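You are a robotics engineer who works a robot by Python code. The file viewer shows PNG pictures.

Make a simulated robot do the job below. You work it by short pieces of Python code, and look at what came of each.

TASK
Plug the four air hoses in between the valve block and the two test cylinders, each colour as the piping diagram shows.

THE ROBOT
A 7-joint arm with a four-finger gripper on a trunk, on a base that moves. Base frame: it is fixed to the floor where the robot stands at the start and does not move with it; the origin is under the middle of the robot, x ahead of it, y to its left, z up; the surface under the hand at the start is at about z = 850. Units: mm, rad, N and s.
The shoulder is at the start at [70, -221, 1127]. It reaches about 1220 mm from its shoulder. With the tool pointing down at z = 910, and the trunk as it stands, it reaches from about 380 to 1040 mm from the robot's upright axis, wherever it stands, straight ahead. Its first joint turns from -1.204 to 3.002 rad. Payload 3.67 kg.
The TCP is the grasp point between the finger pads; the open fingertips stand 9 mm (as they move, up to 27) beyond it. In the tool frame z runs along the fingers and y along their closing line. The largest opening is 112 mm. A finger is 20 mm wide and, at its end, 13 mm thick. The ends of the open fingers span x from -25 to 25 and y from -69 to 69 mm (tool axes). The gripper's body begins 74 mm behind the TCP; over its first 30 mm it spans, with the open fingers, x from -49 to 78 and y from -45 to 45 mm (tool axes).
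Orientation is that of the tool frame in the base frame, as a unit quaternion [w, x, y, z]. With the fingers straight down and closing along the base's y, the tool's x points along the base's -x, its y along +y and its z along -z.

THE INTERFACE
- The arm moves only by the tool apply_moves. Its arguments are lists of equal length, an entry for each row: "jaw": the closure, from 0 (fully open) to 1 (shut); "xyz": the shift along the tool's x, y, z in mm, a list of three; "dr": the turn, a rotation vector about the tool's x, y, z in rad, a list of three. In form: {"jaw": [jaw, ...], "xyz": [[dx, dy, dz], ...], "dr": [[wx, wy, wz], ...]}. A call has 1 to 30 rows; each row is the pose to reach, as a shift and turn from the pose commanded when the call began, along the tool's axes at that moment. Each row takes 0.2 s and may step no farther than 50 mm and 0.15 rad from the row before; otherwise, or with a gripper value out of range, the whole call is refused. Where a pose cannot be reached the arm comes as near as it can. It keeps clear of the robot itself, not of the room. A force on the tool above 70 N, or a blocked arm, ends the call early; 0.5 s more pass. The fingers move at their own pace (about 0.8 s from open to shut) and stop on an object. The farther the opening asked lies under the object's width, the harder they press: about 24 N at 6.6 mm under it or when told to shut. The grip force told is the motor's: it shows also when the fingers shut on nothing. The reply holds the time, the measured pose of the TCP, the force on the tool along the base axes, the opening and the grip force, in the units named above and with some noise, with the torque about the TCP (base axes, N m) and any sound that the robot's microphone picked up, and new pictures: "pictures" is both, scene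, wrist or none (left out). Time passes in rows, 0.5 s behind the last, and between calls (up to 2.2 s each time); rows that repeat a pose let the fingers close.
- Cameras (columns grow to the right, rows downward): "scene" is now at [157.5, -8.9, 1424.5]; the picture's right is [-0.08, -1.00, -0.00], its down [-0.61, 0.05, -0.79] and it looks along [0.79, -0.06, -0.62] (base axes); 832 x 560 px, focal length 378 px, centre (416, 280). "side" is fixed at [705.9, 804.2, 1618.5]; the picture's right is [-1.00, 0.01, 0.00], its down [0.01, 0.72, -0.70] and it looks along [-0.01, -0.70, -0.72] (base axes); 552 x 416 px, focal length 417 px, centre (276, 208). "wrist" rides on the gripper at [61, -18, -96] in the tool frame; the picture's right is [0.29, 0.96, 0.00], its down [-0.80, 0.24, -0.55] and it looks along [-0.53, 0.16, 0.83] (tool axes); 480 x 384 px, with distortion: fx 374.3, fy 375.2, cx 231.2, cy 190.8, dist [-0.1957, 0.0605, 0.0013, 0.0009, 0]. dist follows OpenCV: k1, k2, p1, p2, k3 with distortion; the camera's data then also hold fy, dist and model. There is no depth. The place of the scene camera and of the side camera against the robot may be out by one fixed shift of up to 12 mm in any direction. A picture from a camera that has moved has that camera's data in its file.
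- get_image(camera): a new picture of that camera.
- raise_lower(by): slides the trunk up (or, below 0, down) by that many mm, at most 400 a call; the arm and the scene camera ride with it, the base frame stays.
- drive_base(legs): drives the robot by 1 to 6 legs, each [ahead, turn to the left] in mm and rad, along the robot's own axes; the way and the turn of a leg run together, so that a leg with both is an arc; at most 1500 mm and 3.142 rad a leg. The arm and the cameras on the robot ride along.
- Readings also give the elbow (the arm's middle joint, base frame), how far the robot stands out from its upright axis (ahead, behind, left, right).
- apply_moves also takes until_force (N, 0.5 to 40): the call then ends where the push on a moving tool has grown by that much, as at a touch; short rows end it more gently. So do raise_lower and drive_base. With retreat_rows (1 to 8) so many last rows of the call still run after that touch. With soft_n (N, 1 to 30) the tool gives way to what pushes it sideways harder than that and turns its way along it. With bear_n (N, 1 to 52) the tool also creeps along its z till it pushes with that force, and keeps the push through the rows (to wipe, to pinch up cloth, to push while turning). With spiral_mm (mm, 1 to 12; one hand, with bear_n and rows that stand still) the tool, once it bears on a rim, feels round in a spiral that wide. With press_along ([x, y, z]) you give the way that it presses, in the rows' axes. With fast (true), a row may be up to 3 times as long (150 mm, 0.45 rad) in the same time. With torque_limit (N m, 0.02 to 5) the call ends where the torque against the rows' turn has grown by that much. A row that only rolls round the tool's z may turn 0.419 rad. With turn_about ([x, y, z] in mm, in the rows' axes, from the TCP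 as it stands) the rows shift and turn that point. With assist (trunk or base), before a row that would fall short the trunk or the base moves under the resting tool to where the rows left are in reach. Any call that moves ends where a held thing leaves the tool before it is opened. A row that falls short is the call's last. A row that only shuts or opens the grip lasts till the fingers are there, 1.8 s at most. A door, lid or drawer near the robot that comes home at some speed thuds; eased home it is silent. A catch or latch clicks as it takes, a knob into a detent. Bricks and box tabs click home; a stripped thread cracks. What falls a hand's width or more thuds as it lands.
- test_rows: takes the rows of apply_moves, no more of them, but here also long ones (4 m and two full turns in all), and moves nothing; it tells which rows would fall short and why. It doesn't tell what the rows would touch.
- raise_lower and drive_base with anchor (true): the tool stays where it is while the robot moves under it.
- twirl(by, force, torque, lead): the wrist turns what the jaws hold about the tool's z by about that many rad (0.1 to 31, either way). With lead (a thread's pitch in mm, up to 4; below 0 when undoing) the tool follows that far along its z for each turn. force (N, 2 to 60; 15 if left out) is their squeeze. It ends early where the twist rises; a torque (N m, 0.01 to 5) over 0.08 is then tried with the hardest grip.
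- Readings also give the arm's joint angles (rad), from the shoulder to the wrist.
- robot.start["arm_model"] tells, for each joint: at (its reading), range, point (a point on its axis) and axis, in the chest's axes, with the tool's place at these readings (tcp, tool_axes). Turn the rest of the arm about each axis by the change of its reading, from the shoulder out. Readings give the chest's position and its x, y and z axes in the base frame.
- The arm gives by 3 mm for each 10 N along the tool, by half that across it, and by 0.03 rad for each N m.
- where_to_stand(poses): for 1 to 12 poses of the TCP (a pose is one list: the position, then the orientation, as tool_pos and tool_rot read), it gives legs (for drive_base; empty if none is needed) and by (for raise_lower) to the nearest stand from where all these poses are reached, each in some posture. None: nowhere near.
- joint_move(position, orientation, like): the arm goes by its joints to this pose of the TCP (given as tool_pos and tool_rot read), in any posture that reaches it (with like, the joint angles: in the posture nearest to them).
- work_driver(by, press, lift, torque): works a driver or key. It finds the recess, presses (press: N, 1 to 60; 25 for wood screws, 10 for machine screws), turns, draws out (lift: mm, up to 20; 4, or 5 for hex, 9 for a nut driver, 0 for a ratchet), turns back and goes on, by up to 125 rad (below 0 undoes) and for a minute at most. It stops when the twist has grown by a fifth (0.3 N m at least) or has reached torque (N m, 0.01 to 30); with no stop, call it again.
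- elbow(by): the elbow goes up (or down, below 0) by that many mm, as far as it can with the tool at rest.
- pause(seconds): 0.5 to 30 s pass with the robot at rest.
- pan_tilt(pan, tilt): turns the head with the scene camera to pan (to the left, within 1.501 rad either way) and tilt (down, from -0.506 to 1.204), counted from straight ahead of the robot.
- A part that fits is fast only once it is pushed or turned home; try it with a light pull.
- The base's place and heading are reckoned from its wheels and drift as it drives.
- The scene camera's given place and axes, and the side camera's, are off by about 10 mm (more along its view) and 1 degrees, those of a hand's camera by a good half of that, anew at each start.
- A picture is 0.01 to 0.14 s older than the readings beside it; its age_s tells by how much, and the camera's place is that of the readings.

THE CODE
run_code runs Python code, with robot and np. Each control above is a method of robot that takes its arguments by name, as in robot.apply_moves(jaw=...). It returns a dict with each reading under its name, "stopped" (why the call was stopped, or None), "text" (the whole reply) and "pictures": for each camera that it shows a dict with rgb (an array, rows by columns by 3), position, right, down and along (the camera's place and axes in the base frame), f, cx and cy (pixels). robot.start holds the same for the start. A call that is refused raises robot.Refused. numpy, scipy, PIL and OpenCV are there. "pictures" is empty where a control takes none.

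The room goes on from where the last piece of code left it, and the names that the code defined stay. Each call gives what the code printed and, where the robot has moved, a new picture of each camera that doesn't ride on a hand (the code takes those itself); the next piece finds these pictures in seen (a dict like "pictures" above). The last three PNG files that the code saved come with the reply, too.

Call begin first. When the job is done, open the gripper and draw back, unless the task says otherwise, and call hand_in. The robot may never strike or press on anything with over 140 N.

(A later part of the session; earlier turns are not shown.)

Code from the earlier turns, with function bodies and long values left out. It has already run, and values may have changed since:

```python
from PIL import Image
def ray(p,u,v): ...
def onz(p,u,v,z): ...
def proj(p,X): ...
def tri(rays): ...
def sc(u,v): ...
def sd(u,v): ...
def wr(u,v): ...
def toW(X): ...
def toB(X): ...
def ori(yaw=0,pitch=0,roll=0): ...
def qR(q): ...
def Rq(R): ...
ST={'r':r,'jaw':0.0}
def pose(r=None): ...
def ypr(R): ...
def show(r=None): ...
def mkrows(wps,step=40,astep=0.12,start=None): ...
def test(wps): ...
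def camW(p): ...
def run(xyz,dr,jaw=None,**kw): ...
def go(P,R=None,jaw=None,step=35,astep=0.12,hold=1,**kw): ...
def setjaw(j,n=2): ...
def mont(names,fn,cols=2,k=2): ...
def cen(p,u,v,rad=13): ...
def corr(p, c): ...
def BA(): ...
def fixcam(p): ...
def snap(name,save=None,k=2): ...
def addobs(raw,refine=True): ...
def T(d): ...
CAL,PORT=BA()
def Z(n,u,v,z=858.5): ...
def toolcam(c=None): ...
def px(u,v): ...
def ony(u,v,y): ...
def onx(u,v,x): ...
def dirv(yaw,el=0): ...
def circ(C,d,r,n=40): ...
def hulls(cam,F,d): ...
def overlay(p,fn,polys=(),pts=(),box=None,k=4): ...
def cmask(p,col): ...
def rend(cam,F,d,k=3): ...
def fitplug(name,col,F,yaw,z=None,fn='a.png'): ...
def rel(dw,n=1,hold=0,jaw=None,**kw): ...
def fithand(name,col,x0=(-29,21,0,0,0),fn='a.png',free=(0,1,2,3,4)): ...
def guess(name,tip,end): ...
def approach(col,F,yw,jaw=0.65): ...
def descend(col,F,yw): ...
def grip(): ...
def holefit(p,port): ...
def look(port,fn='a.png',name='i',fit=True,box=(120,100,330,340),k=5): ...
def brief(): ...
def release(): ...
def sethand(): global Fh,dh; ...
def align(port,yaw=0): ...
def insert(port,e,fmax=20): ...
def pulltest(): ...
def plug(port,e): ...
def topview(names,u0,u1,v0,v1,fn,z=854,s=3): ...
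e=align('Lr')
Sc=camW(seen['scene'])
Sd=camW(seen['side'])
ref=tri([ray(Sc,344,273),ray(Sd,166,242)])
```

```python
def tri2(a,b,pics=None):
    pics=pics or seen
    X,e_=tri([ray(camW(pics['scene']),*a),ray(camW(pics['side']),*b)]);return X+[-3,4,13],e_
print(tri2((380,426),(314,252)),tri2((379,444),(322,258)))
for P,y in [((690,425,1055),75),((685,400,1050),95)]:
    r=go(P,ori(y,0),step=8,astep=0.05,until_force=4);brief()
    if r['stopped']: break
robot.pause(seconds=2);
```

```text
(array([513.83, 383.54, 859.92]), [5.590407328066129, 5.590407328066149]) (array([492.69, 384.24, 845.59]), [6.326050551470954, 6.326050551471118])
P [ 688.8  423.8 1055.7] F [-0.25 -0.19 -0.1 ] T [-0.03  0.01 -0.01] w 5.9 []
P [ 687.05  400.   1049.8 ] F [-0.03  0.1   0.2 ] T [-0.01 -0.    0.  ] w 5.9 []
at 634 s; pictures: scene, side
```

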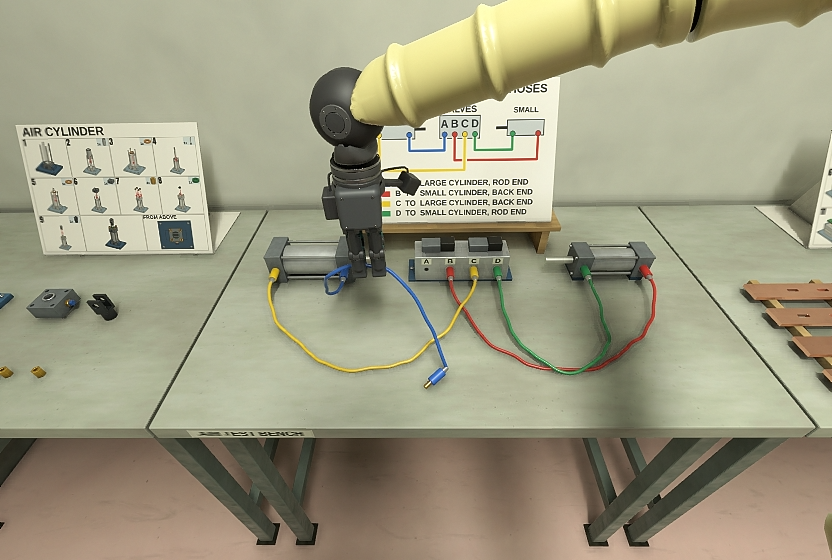

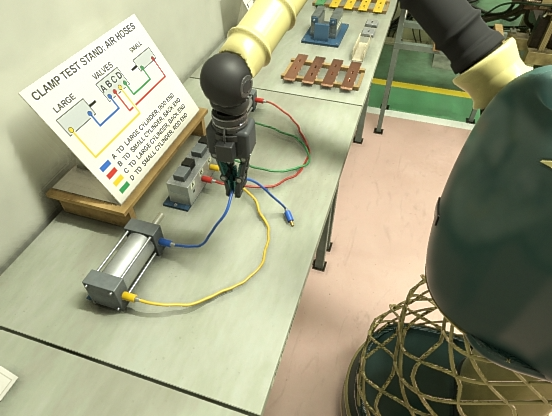

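```python
for P,y in [((665,395,990),92),((645,395,935),88)]:
    r=go(P,ori(y,0),step=7,astep=0.05,until_force=4);brief()
    if r['stopped']: break
```

```text
P [665.09 394.46 990.3 ] F [-0.57 -0.5  -0.3 ] T [-0.04 -0.    0.02] w 5.9 []
P [645.7  394.59 934.1 ] F [-0.57  0.13  0.5 ] T [-0.02 -0.02  0.01] w 5.9 []
at 641 s; pictures: scene, side
```

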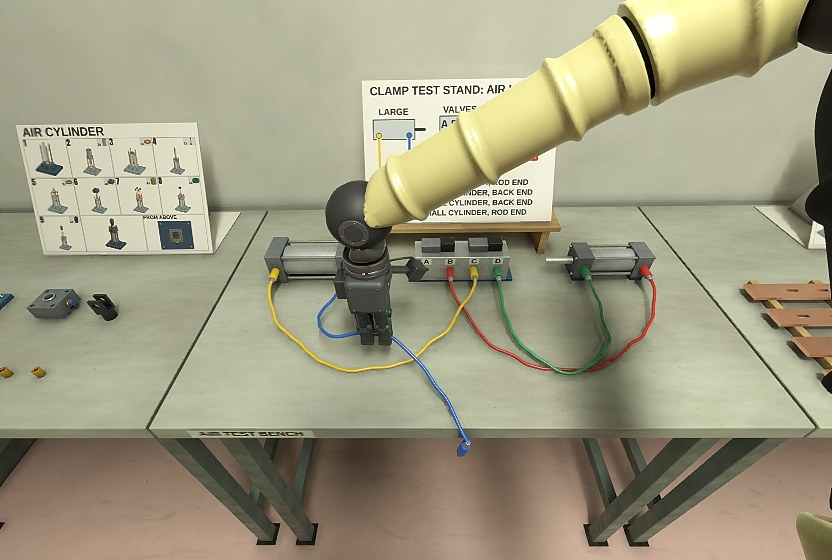

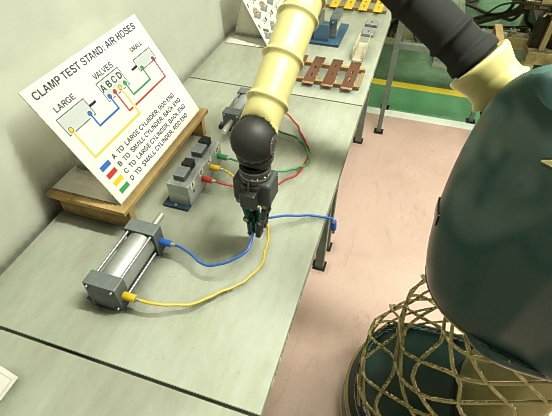

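```python
for P,y in [((660,395,975),105),((705,415,1000),125)]:
    r=go(P,ori(y,0),step=7,astep=0.05,until_force=4);brief()
    if r['stopped']: break
```

```text
P [658.01 394.9  974.9 ] F [-0.35 -0.22 -1.6 ] T [ 0.02  0.04 -0.04] w 5.9 []
P [706.37 415.3  999.1 ] F [-1.17  0.36 -0.8 ] T [-0.01 -0.01 -0.02] w 5.9 []
at 649 s; pictures: scene, side
```

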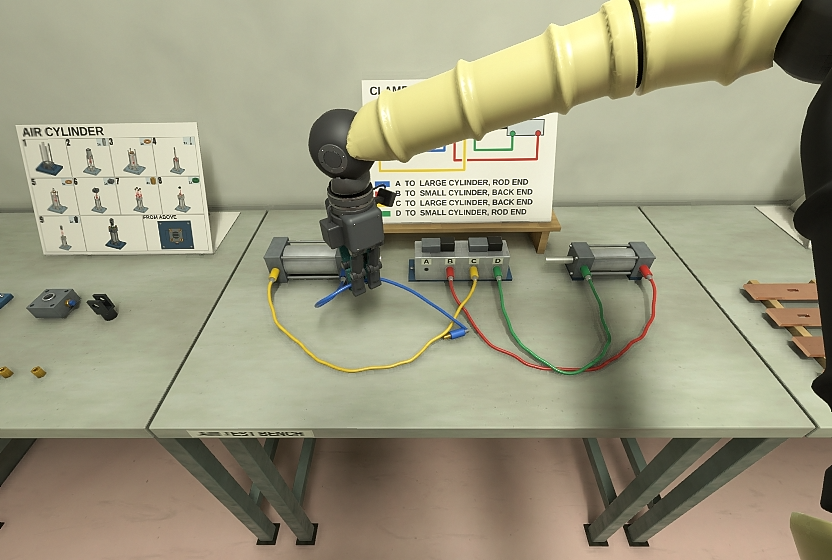

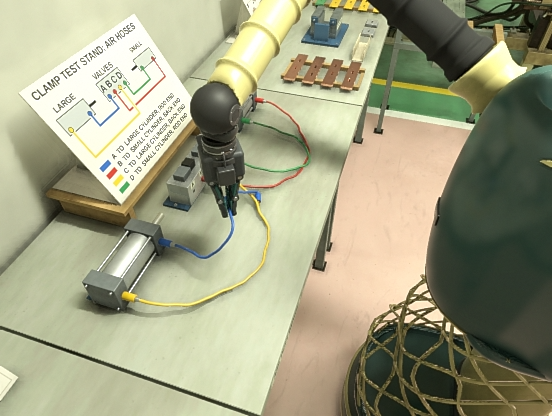

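```python
def zoom(fn='a.png',sb=(300,250,540,430),db=(150,140,350,290)):
    a=robot.get_image(camera='scene')['pictures']['scene'];b=robot.get_image(camera='side')['pictures']['side']
    M=Image.new('RGB',(1920,720))
    M.paste(Image.fromarray(a['rgb']).crop(sb).resize((960,720),Image.LANCZOS),(0,0));M.paste(Image.fromarray(b['rgb']).crop(db).resize((960,720),Image.LANCZOS),(960,0));M.save(fn)
    return {'scene':a,'side':b}
pz=zoom()
```

```text
at 649 s; pictures: a.png
```

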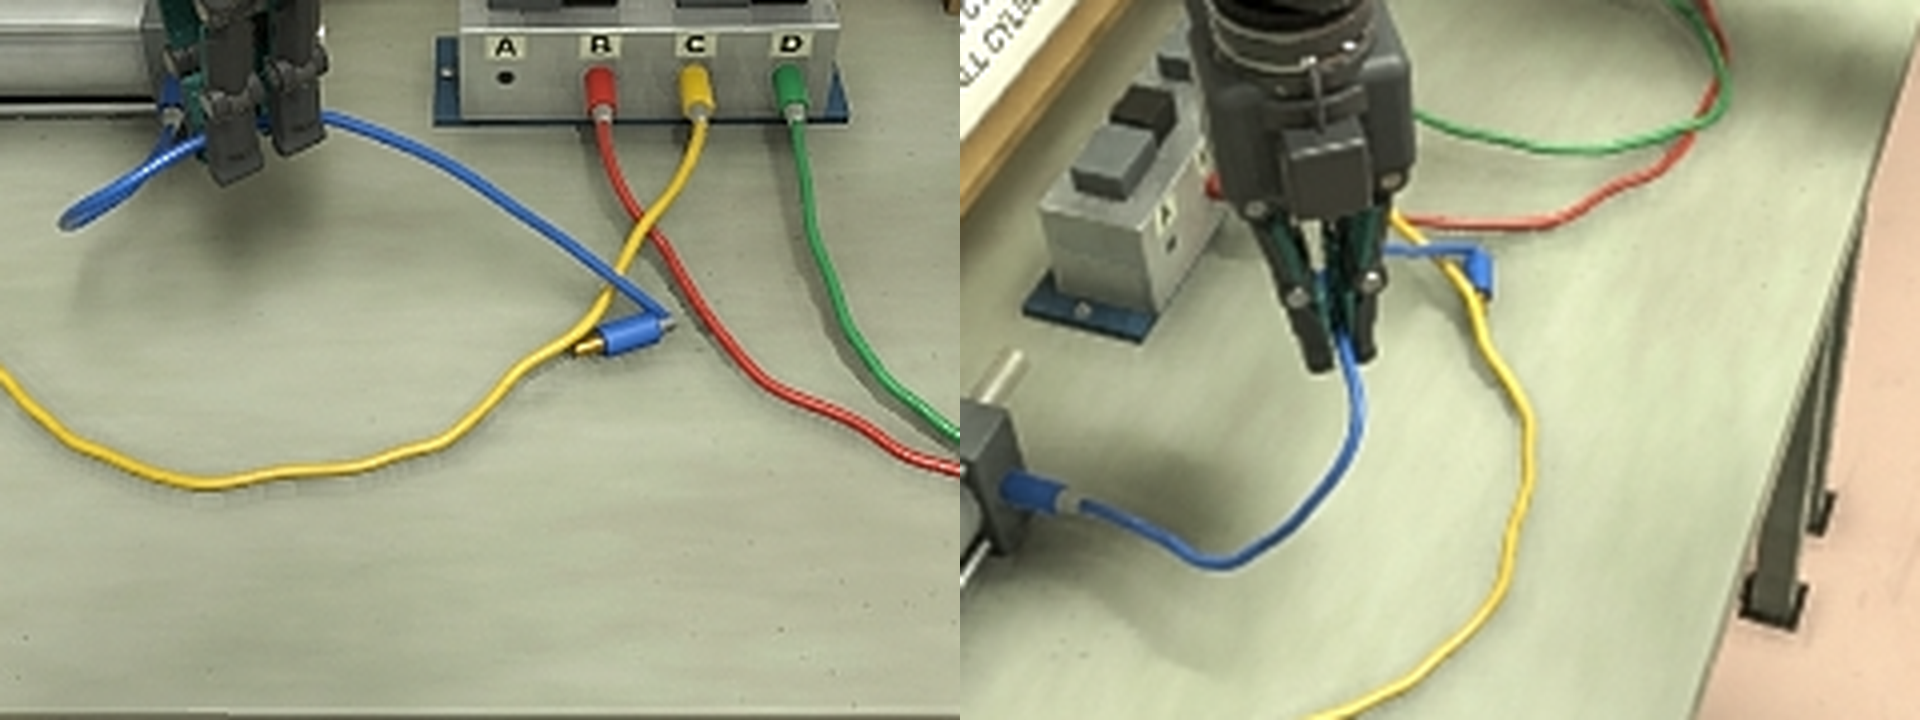

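```python
print(test([((700,410,1040),ori(122,-30)),((672,380,1040),ori(103,-30))]))
for P,y,pt in [((700,410,1040),122,-30),((675,382,1040),104,-30)]:
    r=go(P,ori(y,pt),step=6,astep=0.04,until_force=4);brief()
    if r['stopped']: break
robot.pause(seconds=3);pz=zoom(db=(170,130,370,280))
```

```text
every row is in reach
P [ 698.4   411.03 1042.4 ] F [ 0.41 -0.29  0.  ] T [ 0.06 -0.01  0.01] w 5.9 []
P [ 675.42  382.67 1039.9 ] F [-0.79 -0.47 -0.8 ] T [-0.01 -0.03  0.  ] w 5.9 []
at 658 s; pictures: scene, side, a.png
```

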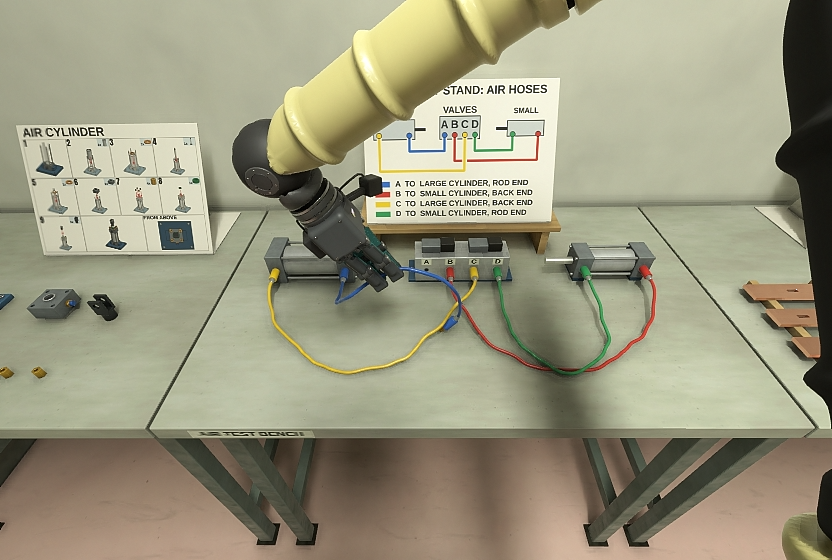

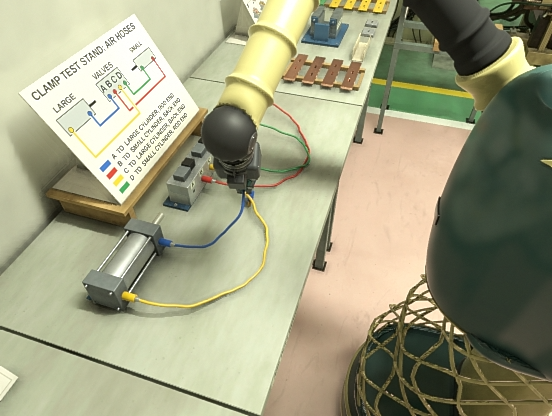

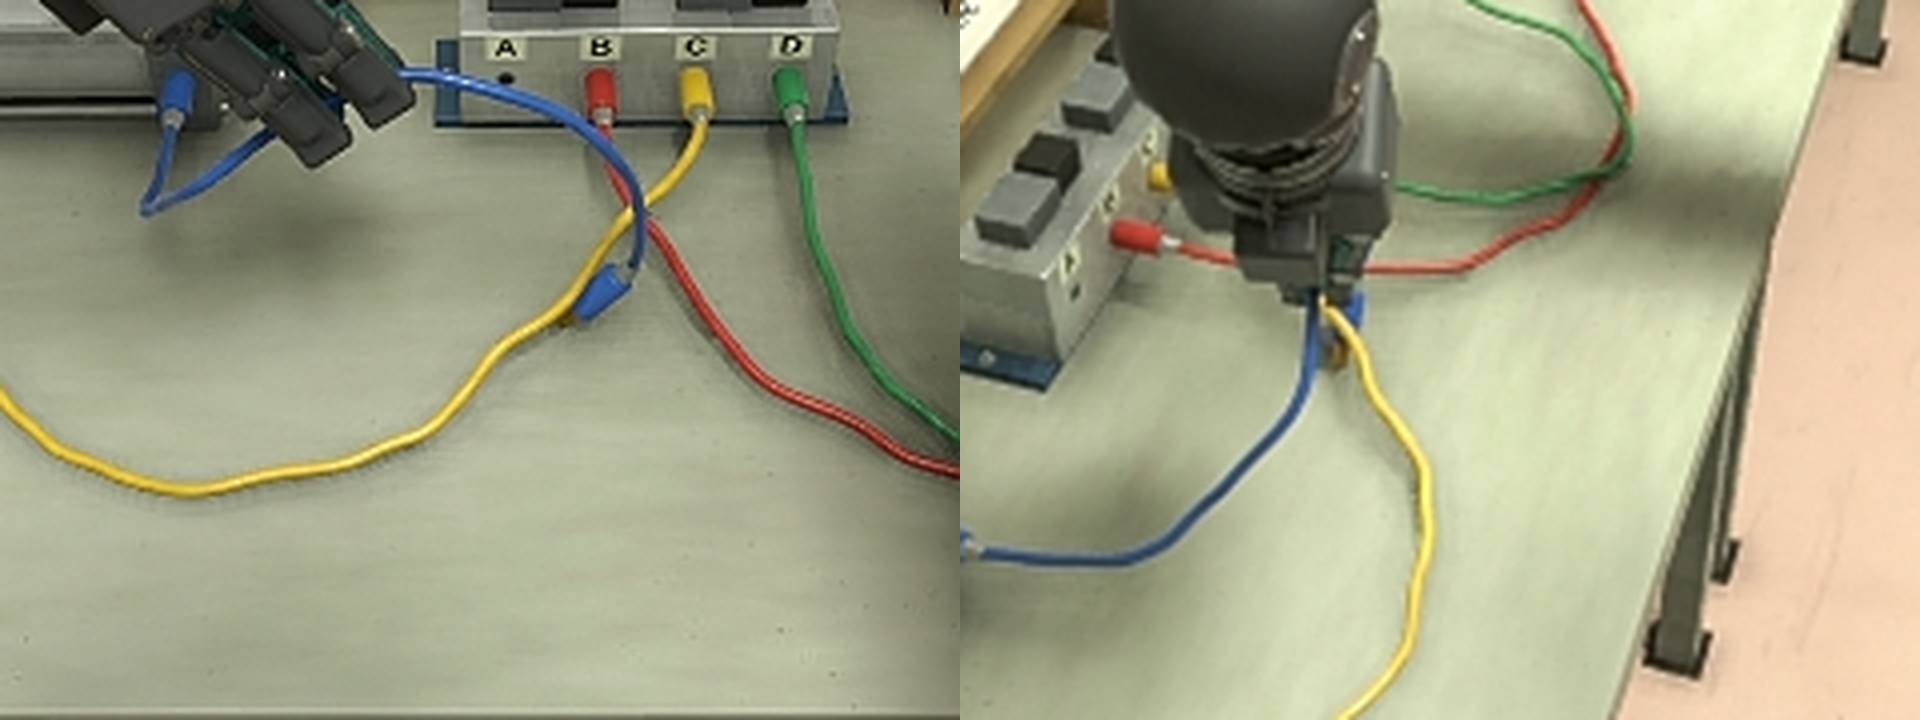

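```python
for P,y,pt in [((665,378,1045),80,-35),((675,395,1000),92,-15)]:
    r=go(P,ori(y,pt),step=6,astep=0.04,until_force=3);brief()
    if r['stopped']: break
pz=zoom(db=(170,130,370,280))
```

```text
P [ 664.53  377.35 1045.2 ] F [-0.35  0.1  -0.1 ] T [ 0.04 -0.03  0.  ] w 5.9 []
P [ 675.8   394.15 1000.  ] F [-0.31  0.95  0.  ] T [0.   0.02 0.01] w 5.9 []
at 664 s; pictures: scene, side, a.png
```

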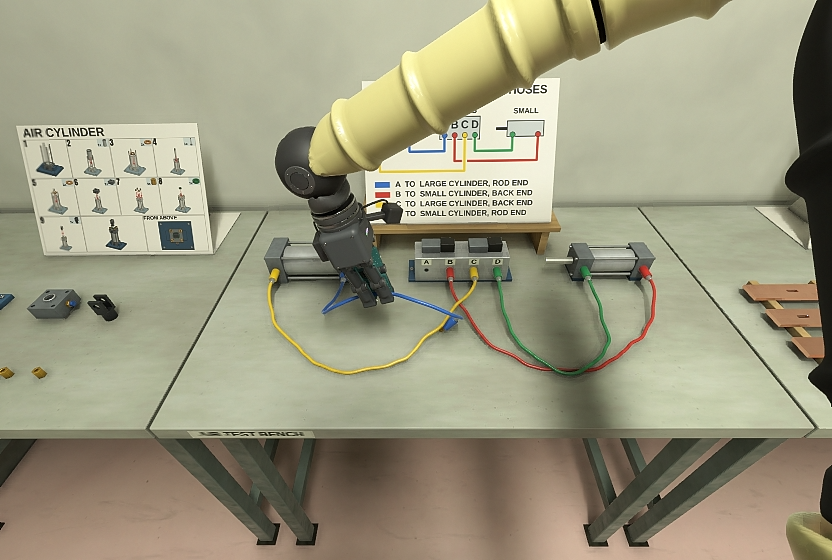

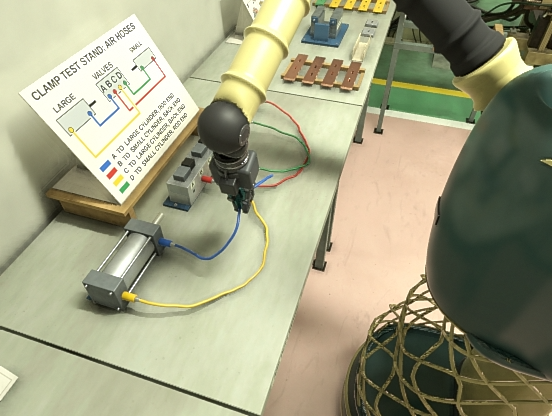

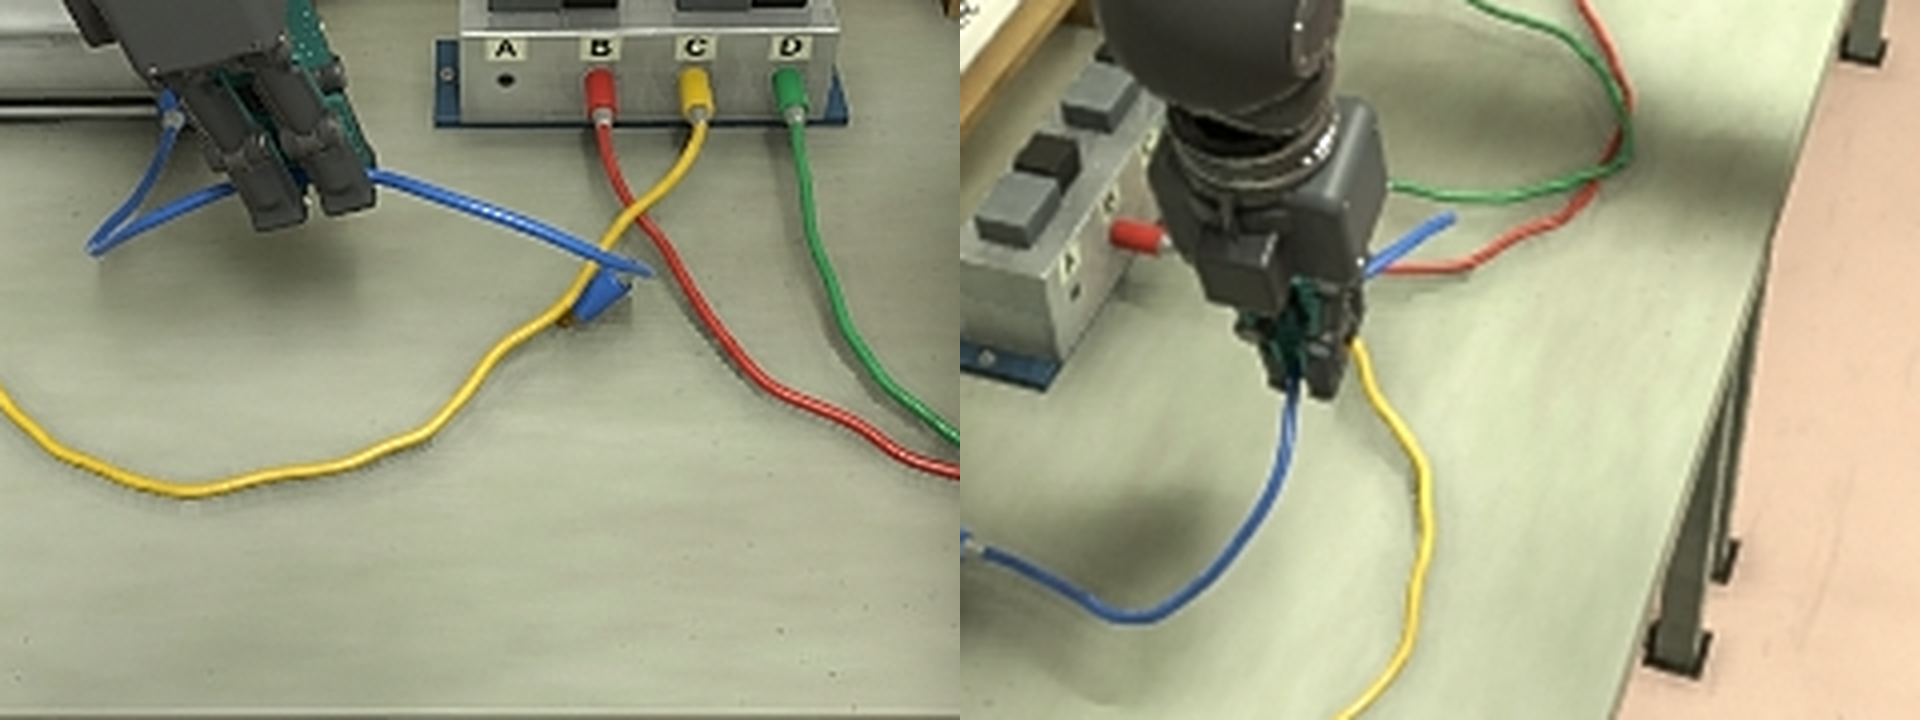

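```python
for P,y,pt in [((680,395,1050),85,-35),((700,410,1085),80,-40)]:
    r=go(P,ori(y,pt),step=6,astep=0.04,until_force=2.5);brief()
    if r['stopped']: break
ST['r']=robot.pause(seconds=2);brief()
pz=zoom(sb=(300,220,540,400),db=(170,130,370,280))
```

```text
P [ 677.83  393.75 1048.9 ] F [ 0.12 -1.01 -0.7 ] T [-0.   -0.02  0.03] w 5.9 []
P [ 703.25  409.35 1086.1 ] F [-0.35  0.1  -1.  ] T [ 0.01 -0.01  0.01] w 5.9 []
P [ 703.22  409.44 1086.1 ] F [-0.21 -0.06 -0.37] T [ 0.01 -0.01  0.  ] w 5.9 []
at 673 s; pictures: scene, side, a.png
```

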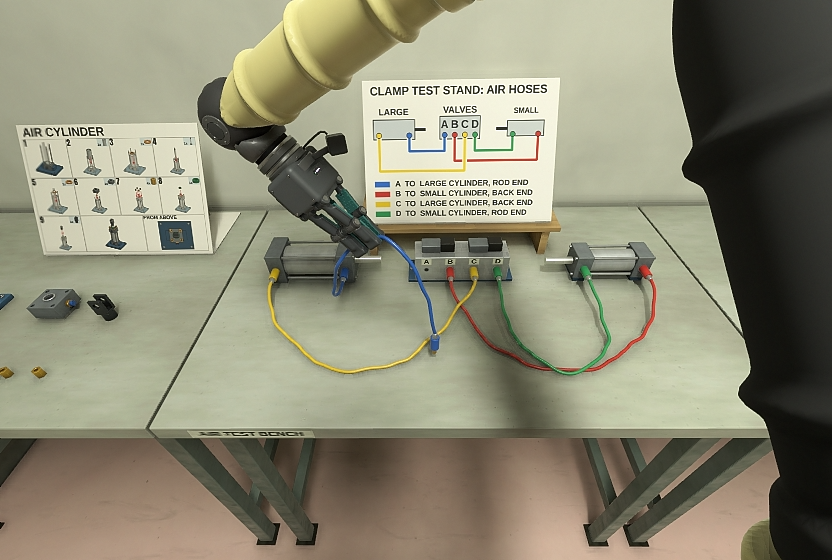

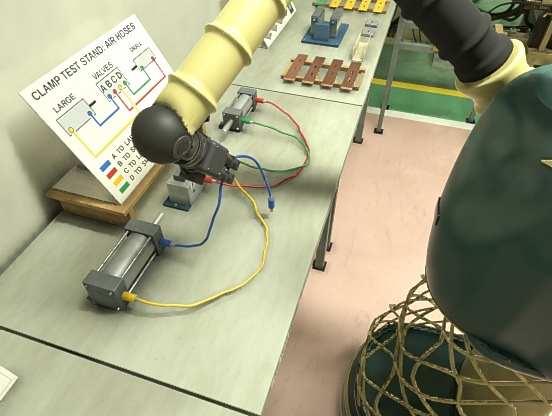

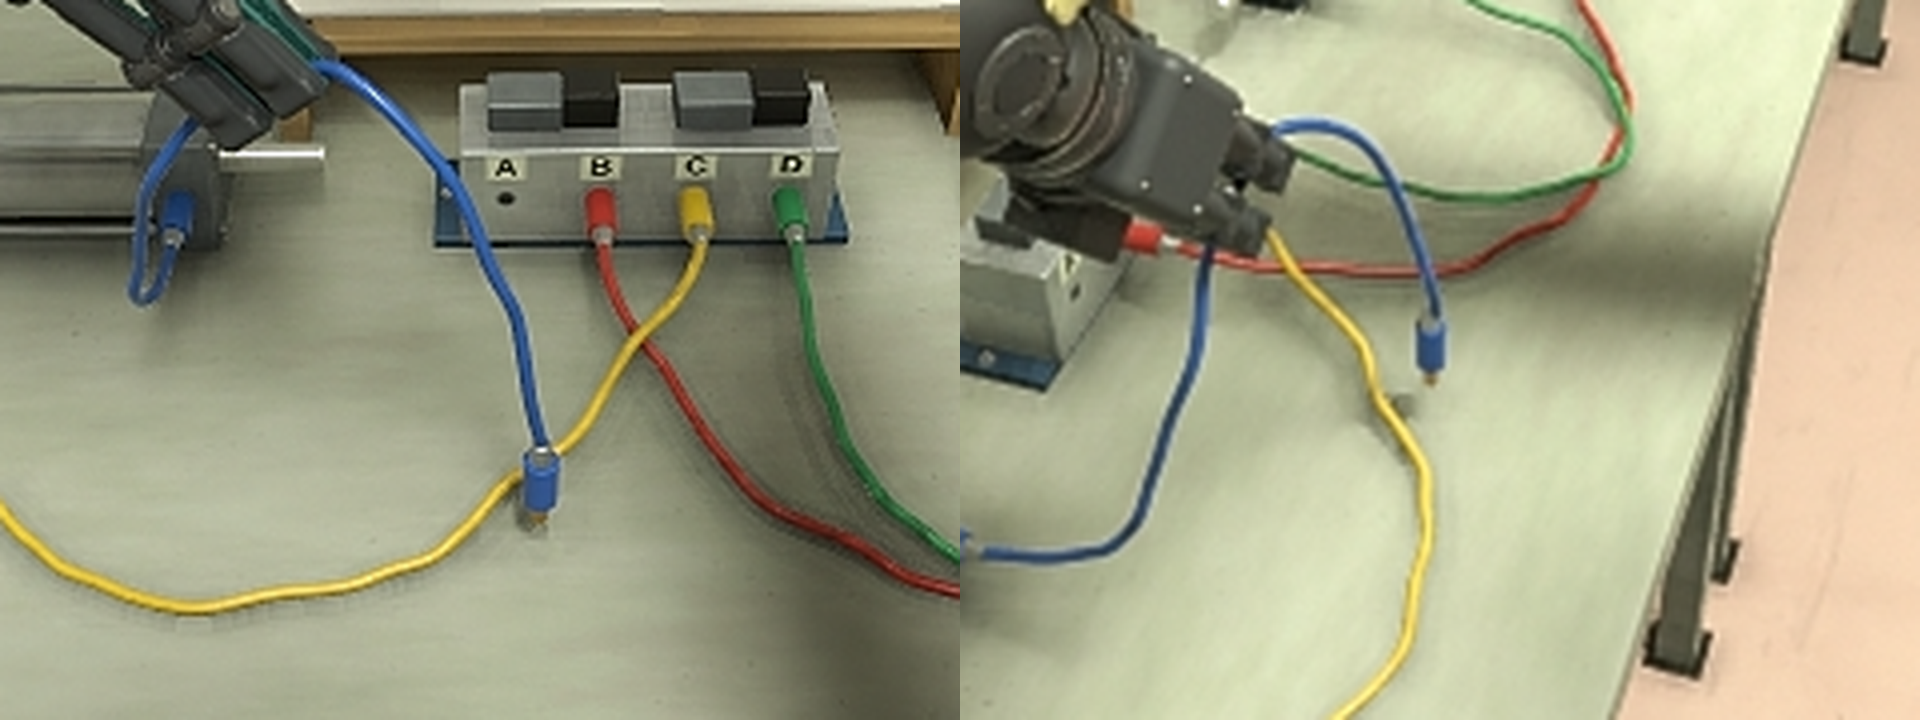

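```python
for P,y,pt in [((678,400,1072),72,-38),((675,415,1030),80,-25),((660,425,975),100,-10)]:
    r=go(P,ori(y,pt),step=5,astep=0.035,until_force=2.5);brief()
    if r['stopped']: break
pz=zoom(db=(170,130,370,280))
```

```text
P [ 677.28  400.93 1071.5 ] F [ 0.63 -0.64 -0.3 ] T [ 0.03  0.02 -0.01] w 5.9 []
P [ 674.6   416.36 1030.3 ] F [-0.41 -0.34 -0.2 ] T [-0.01 -0.03  0.01] w 5.9 []
P [659.37 425.08 973.5 ] F [-0.96 -1.26 -0.5 ] T [ 0.01  0.03 -0.02] w 5.9 []
at 683 s; pictures: scene, side, a.png
```

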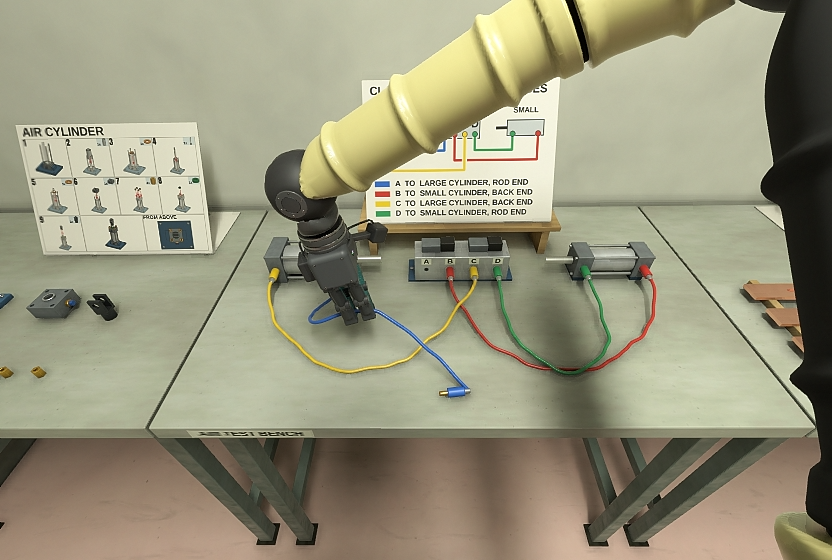

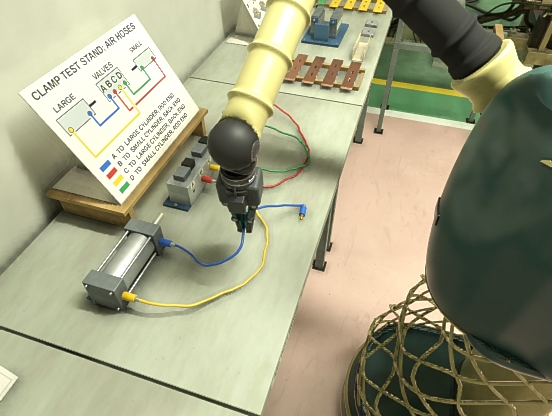

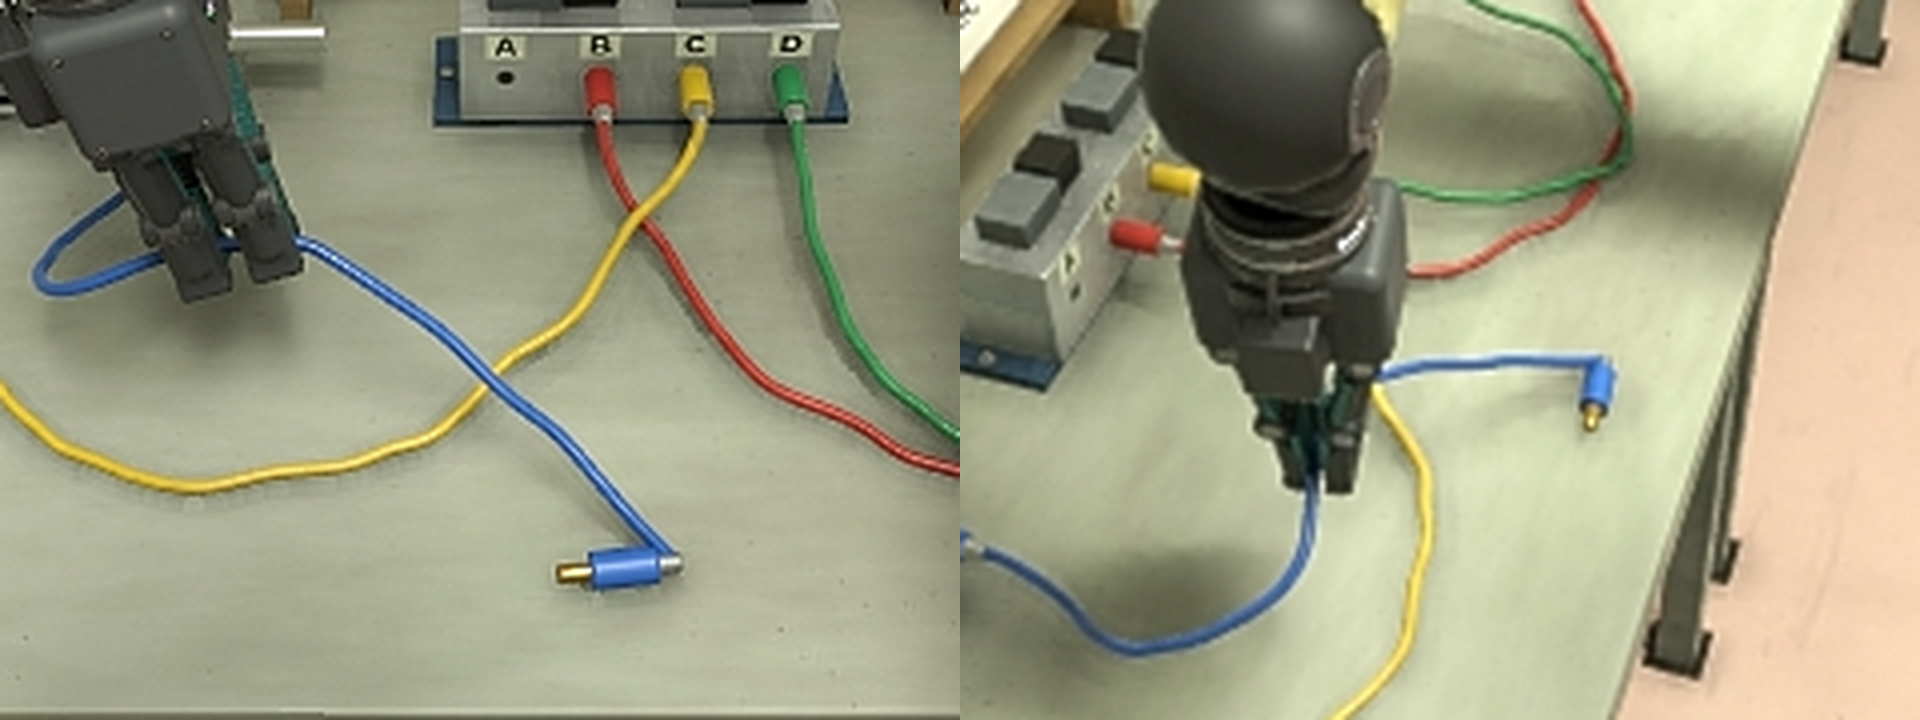

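```python
for P,y,pt in [((705,450,945),118,-5),((700,468,915),120,0)]:
    r=go(P,ori(y,pt),step=5,astep=0.035,until_force=2.5);brief()
    if r['stopped']: break
pz=zoom(sb=(280,250,520,430),db=(170,150,370,300))
```

```text
P [706.63 449.55 946.2 ] F [-0.44  0.07 -0.3 ] T [0.01 0.03 0.02] w 5.9 []
P [700.95 466.42 914.1 ] F [-0.73 -0.03 -0.7 ] T [-0.03  0.02  0.01] w 5.9 []
at 688 s; pictures: scene, side, a.png
```

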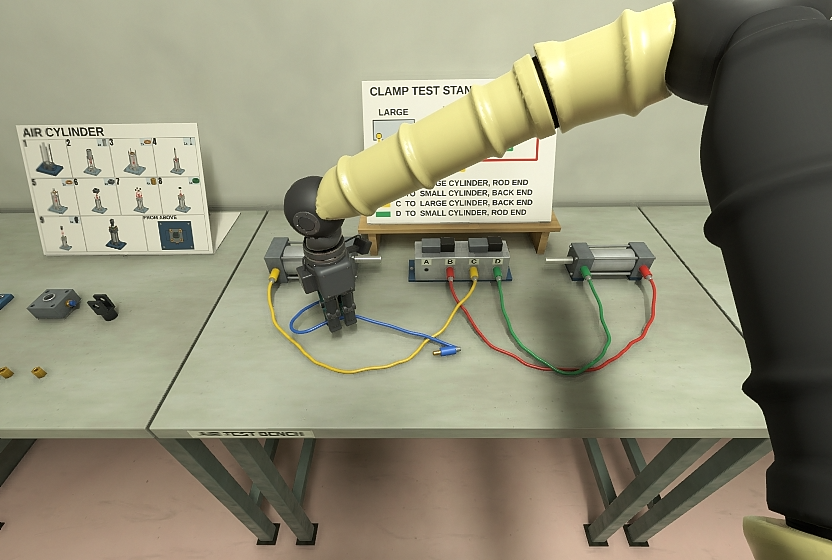

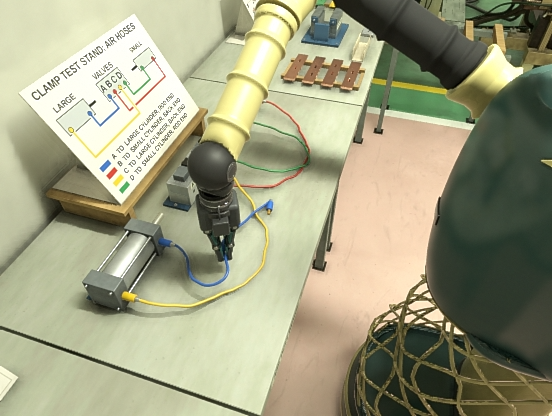

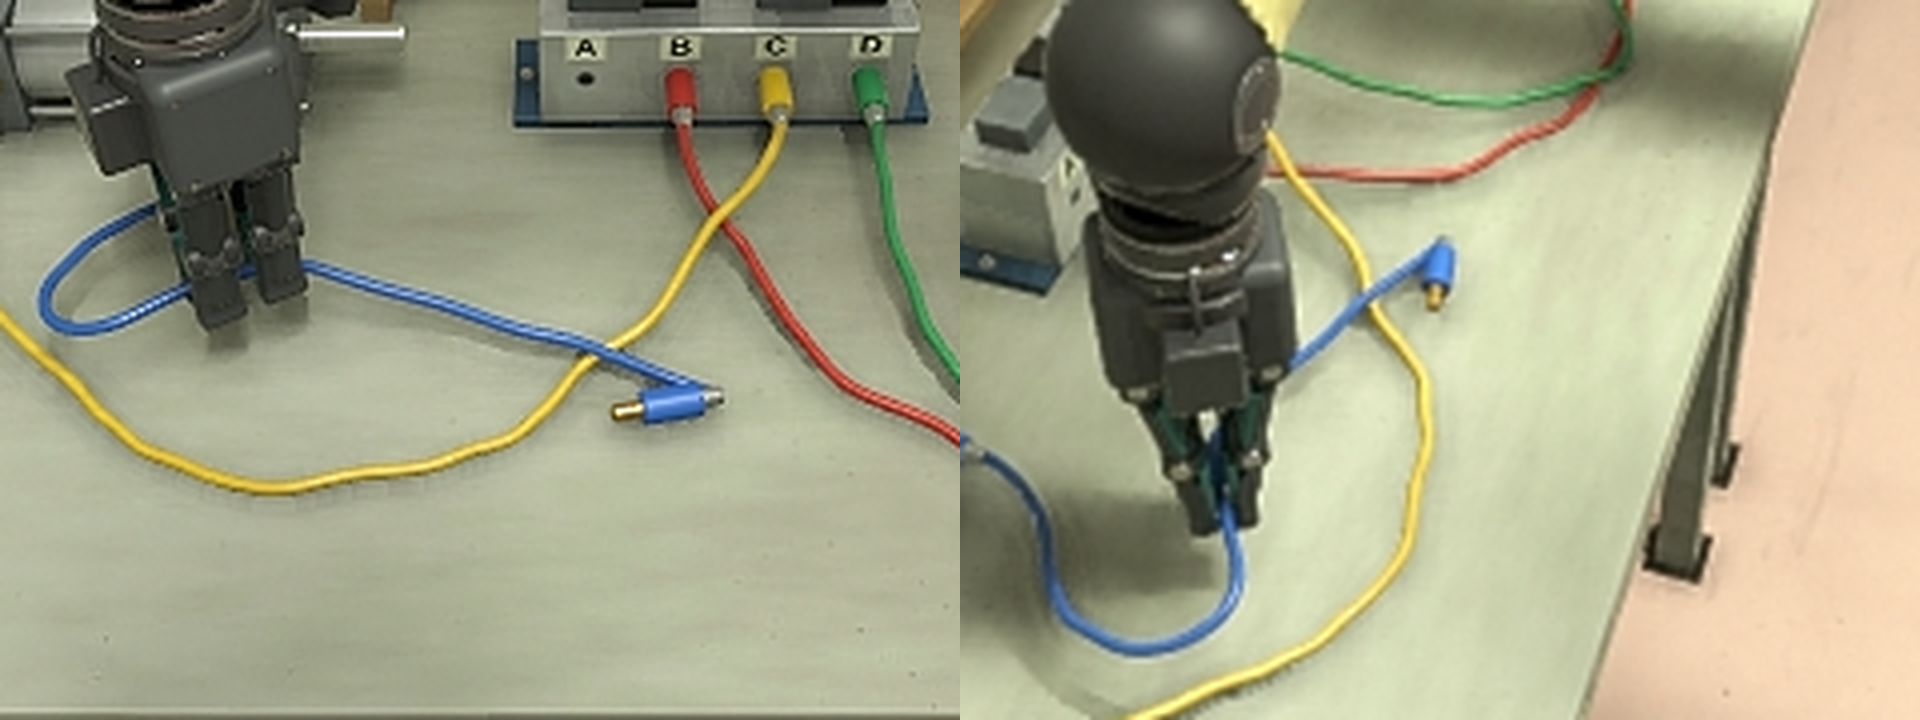

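```python
r=go((678,425,890),ori(108,0),step=5,astep=0.035,until_force=2.5);brief()
rel((0,0,-11),n=11,until_force=3);brief()
setjaw(0.9,3);setjaw(0.8,3);setjaw(0.68,3);brief()
snap('h','b.png')
pz=zoom(sb=(280,250,520,430),db=(170,150,370,300))
```

```text
P [676.9 427.4 891.4] F [-0.44 -0.25  0.4 ] T [-0.03  0.01  0.01] w 5.9 []
P [676.54 425.92 879.4 ] F [ 0.6  -0.23  0.5 ] T [-0.03  0.02  0.03] w 5.9 []
P [677.11 425.79 879.7 ] F [-0.52  0.03 -0.13] T [ 0.01  0.03 -0.01] w 35.4 []
at 697 s; pictures: scene, side, b.png, a.png
```

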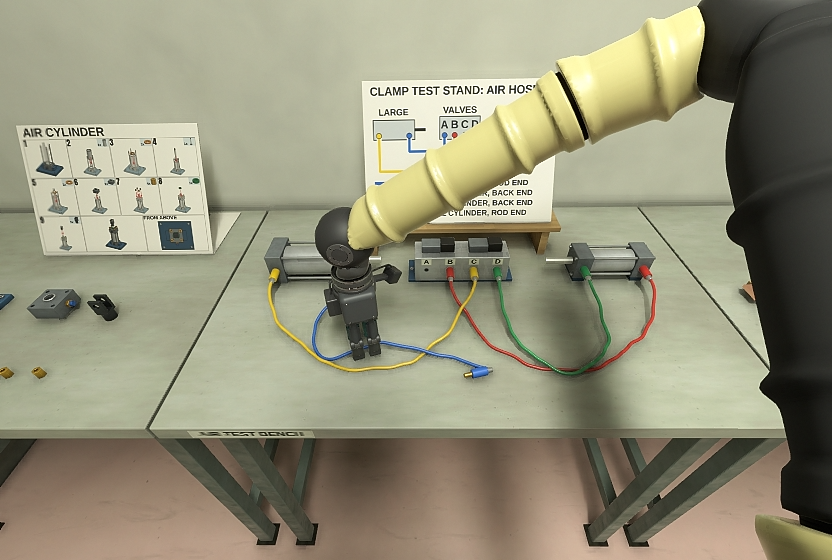

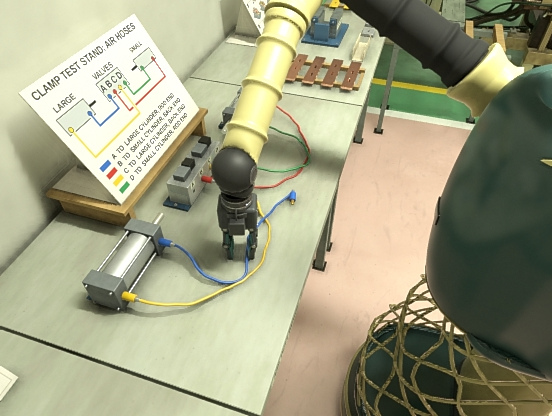

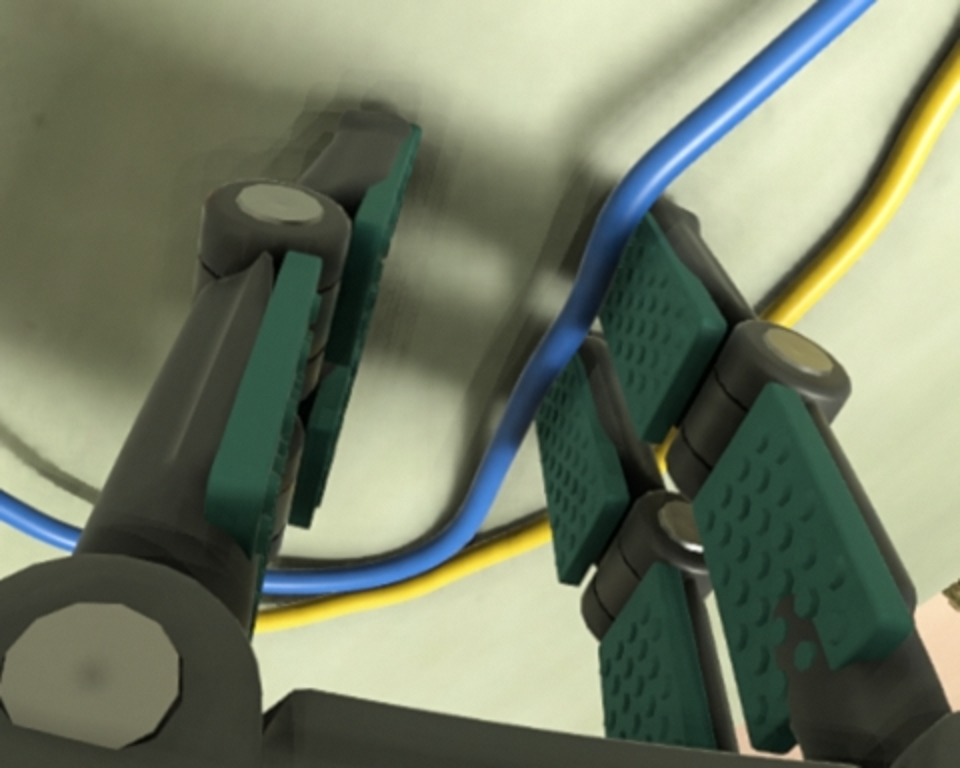

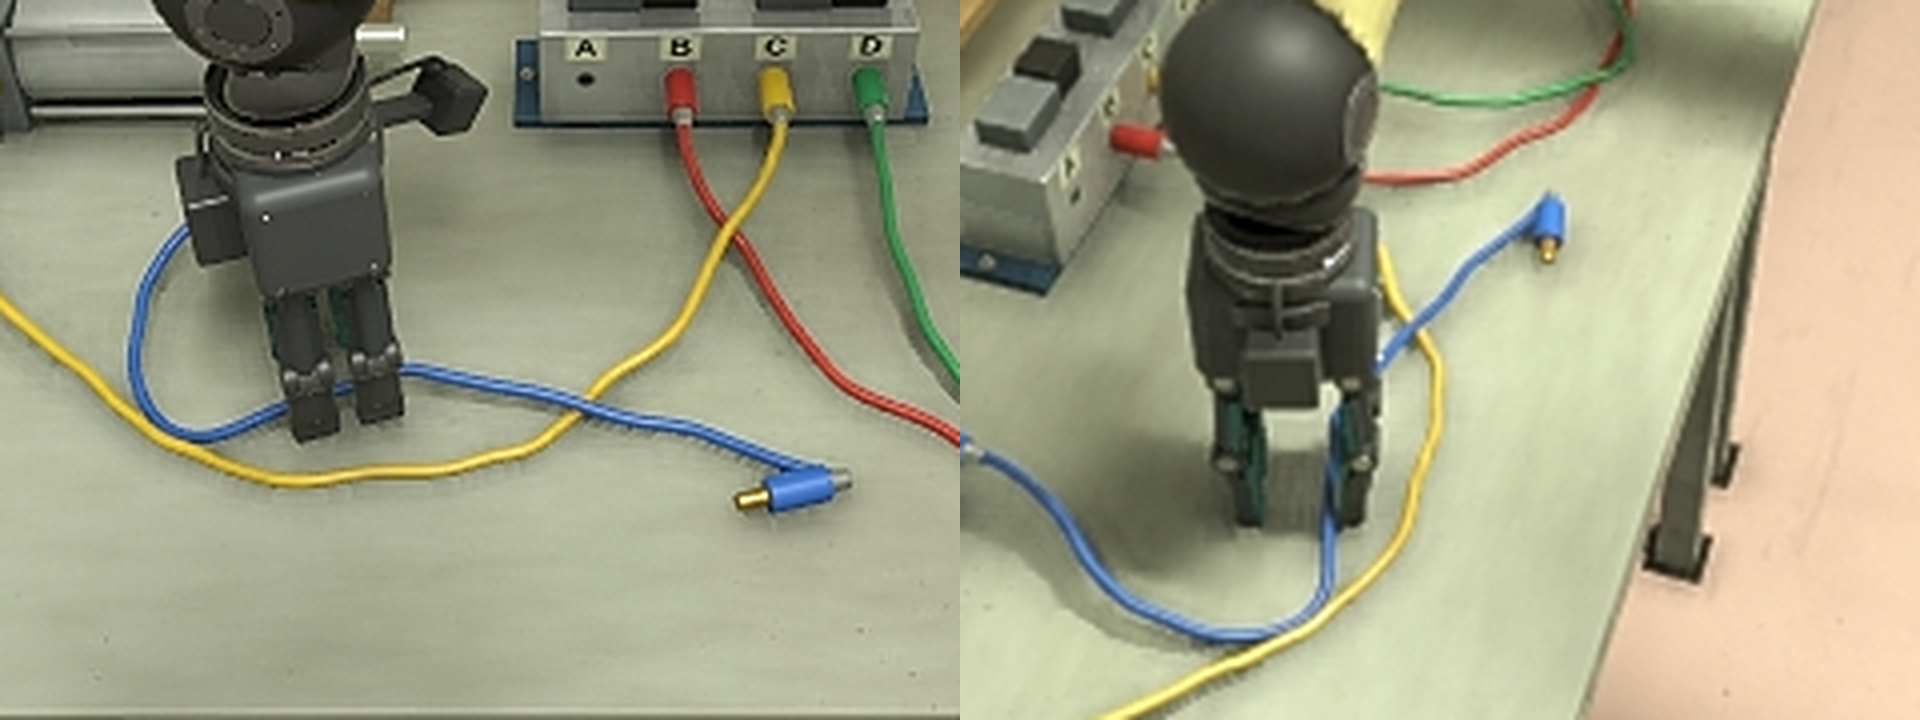

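```python
setjaw(0.58,3);setjaw(0.48,3);brief()
snap('h','b.png')
pz=zoom(sb=(280,250,520,430),db=(170,150,370,300))
```

```text
P [675.31 426.15 880.5 ] F [ 0.05 -0.12 -0.16] T [-0.02  0.    0.  ] w 58.0 []
at 699 s; pictures: scene, side, b.png, a.png
```

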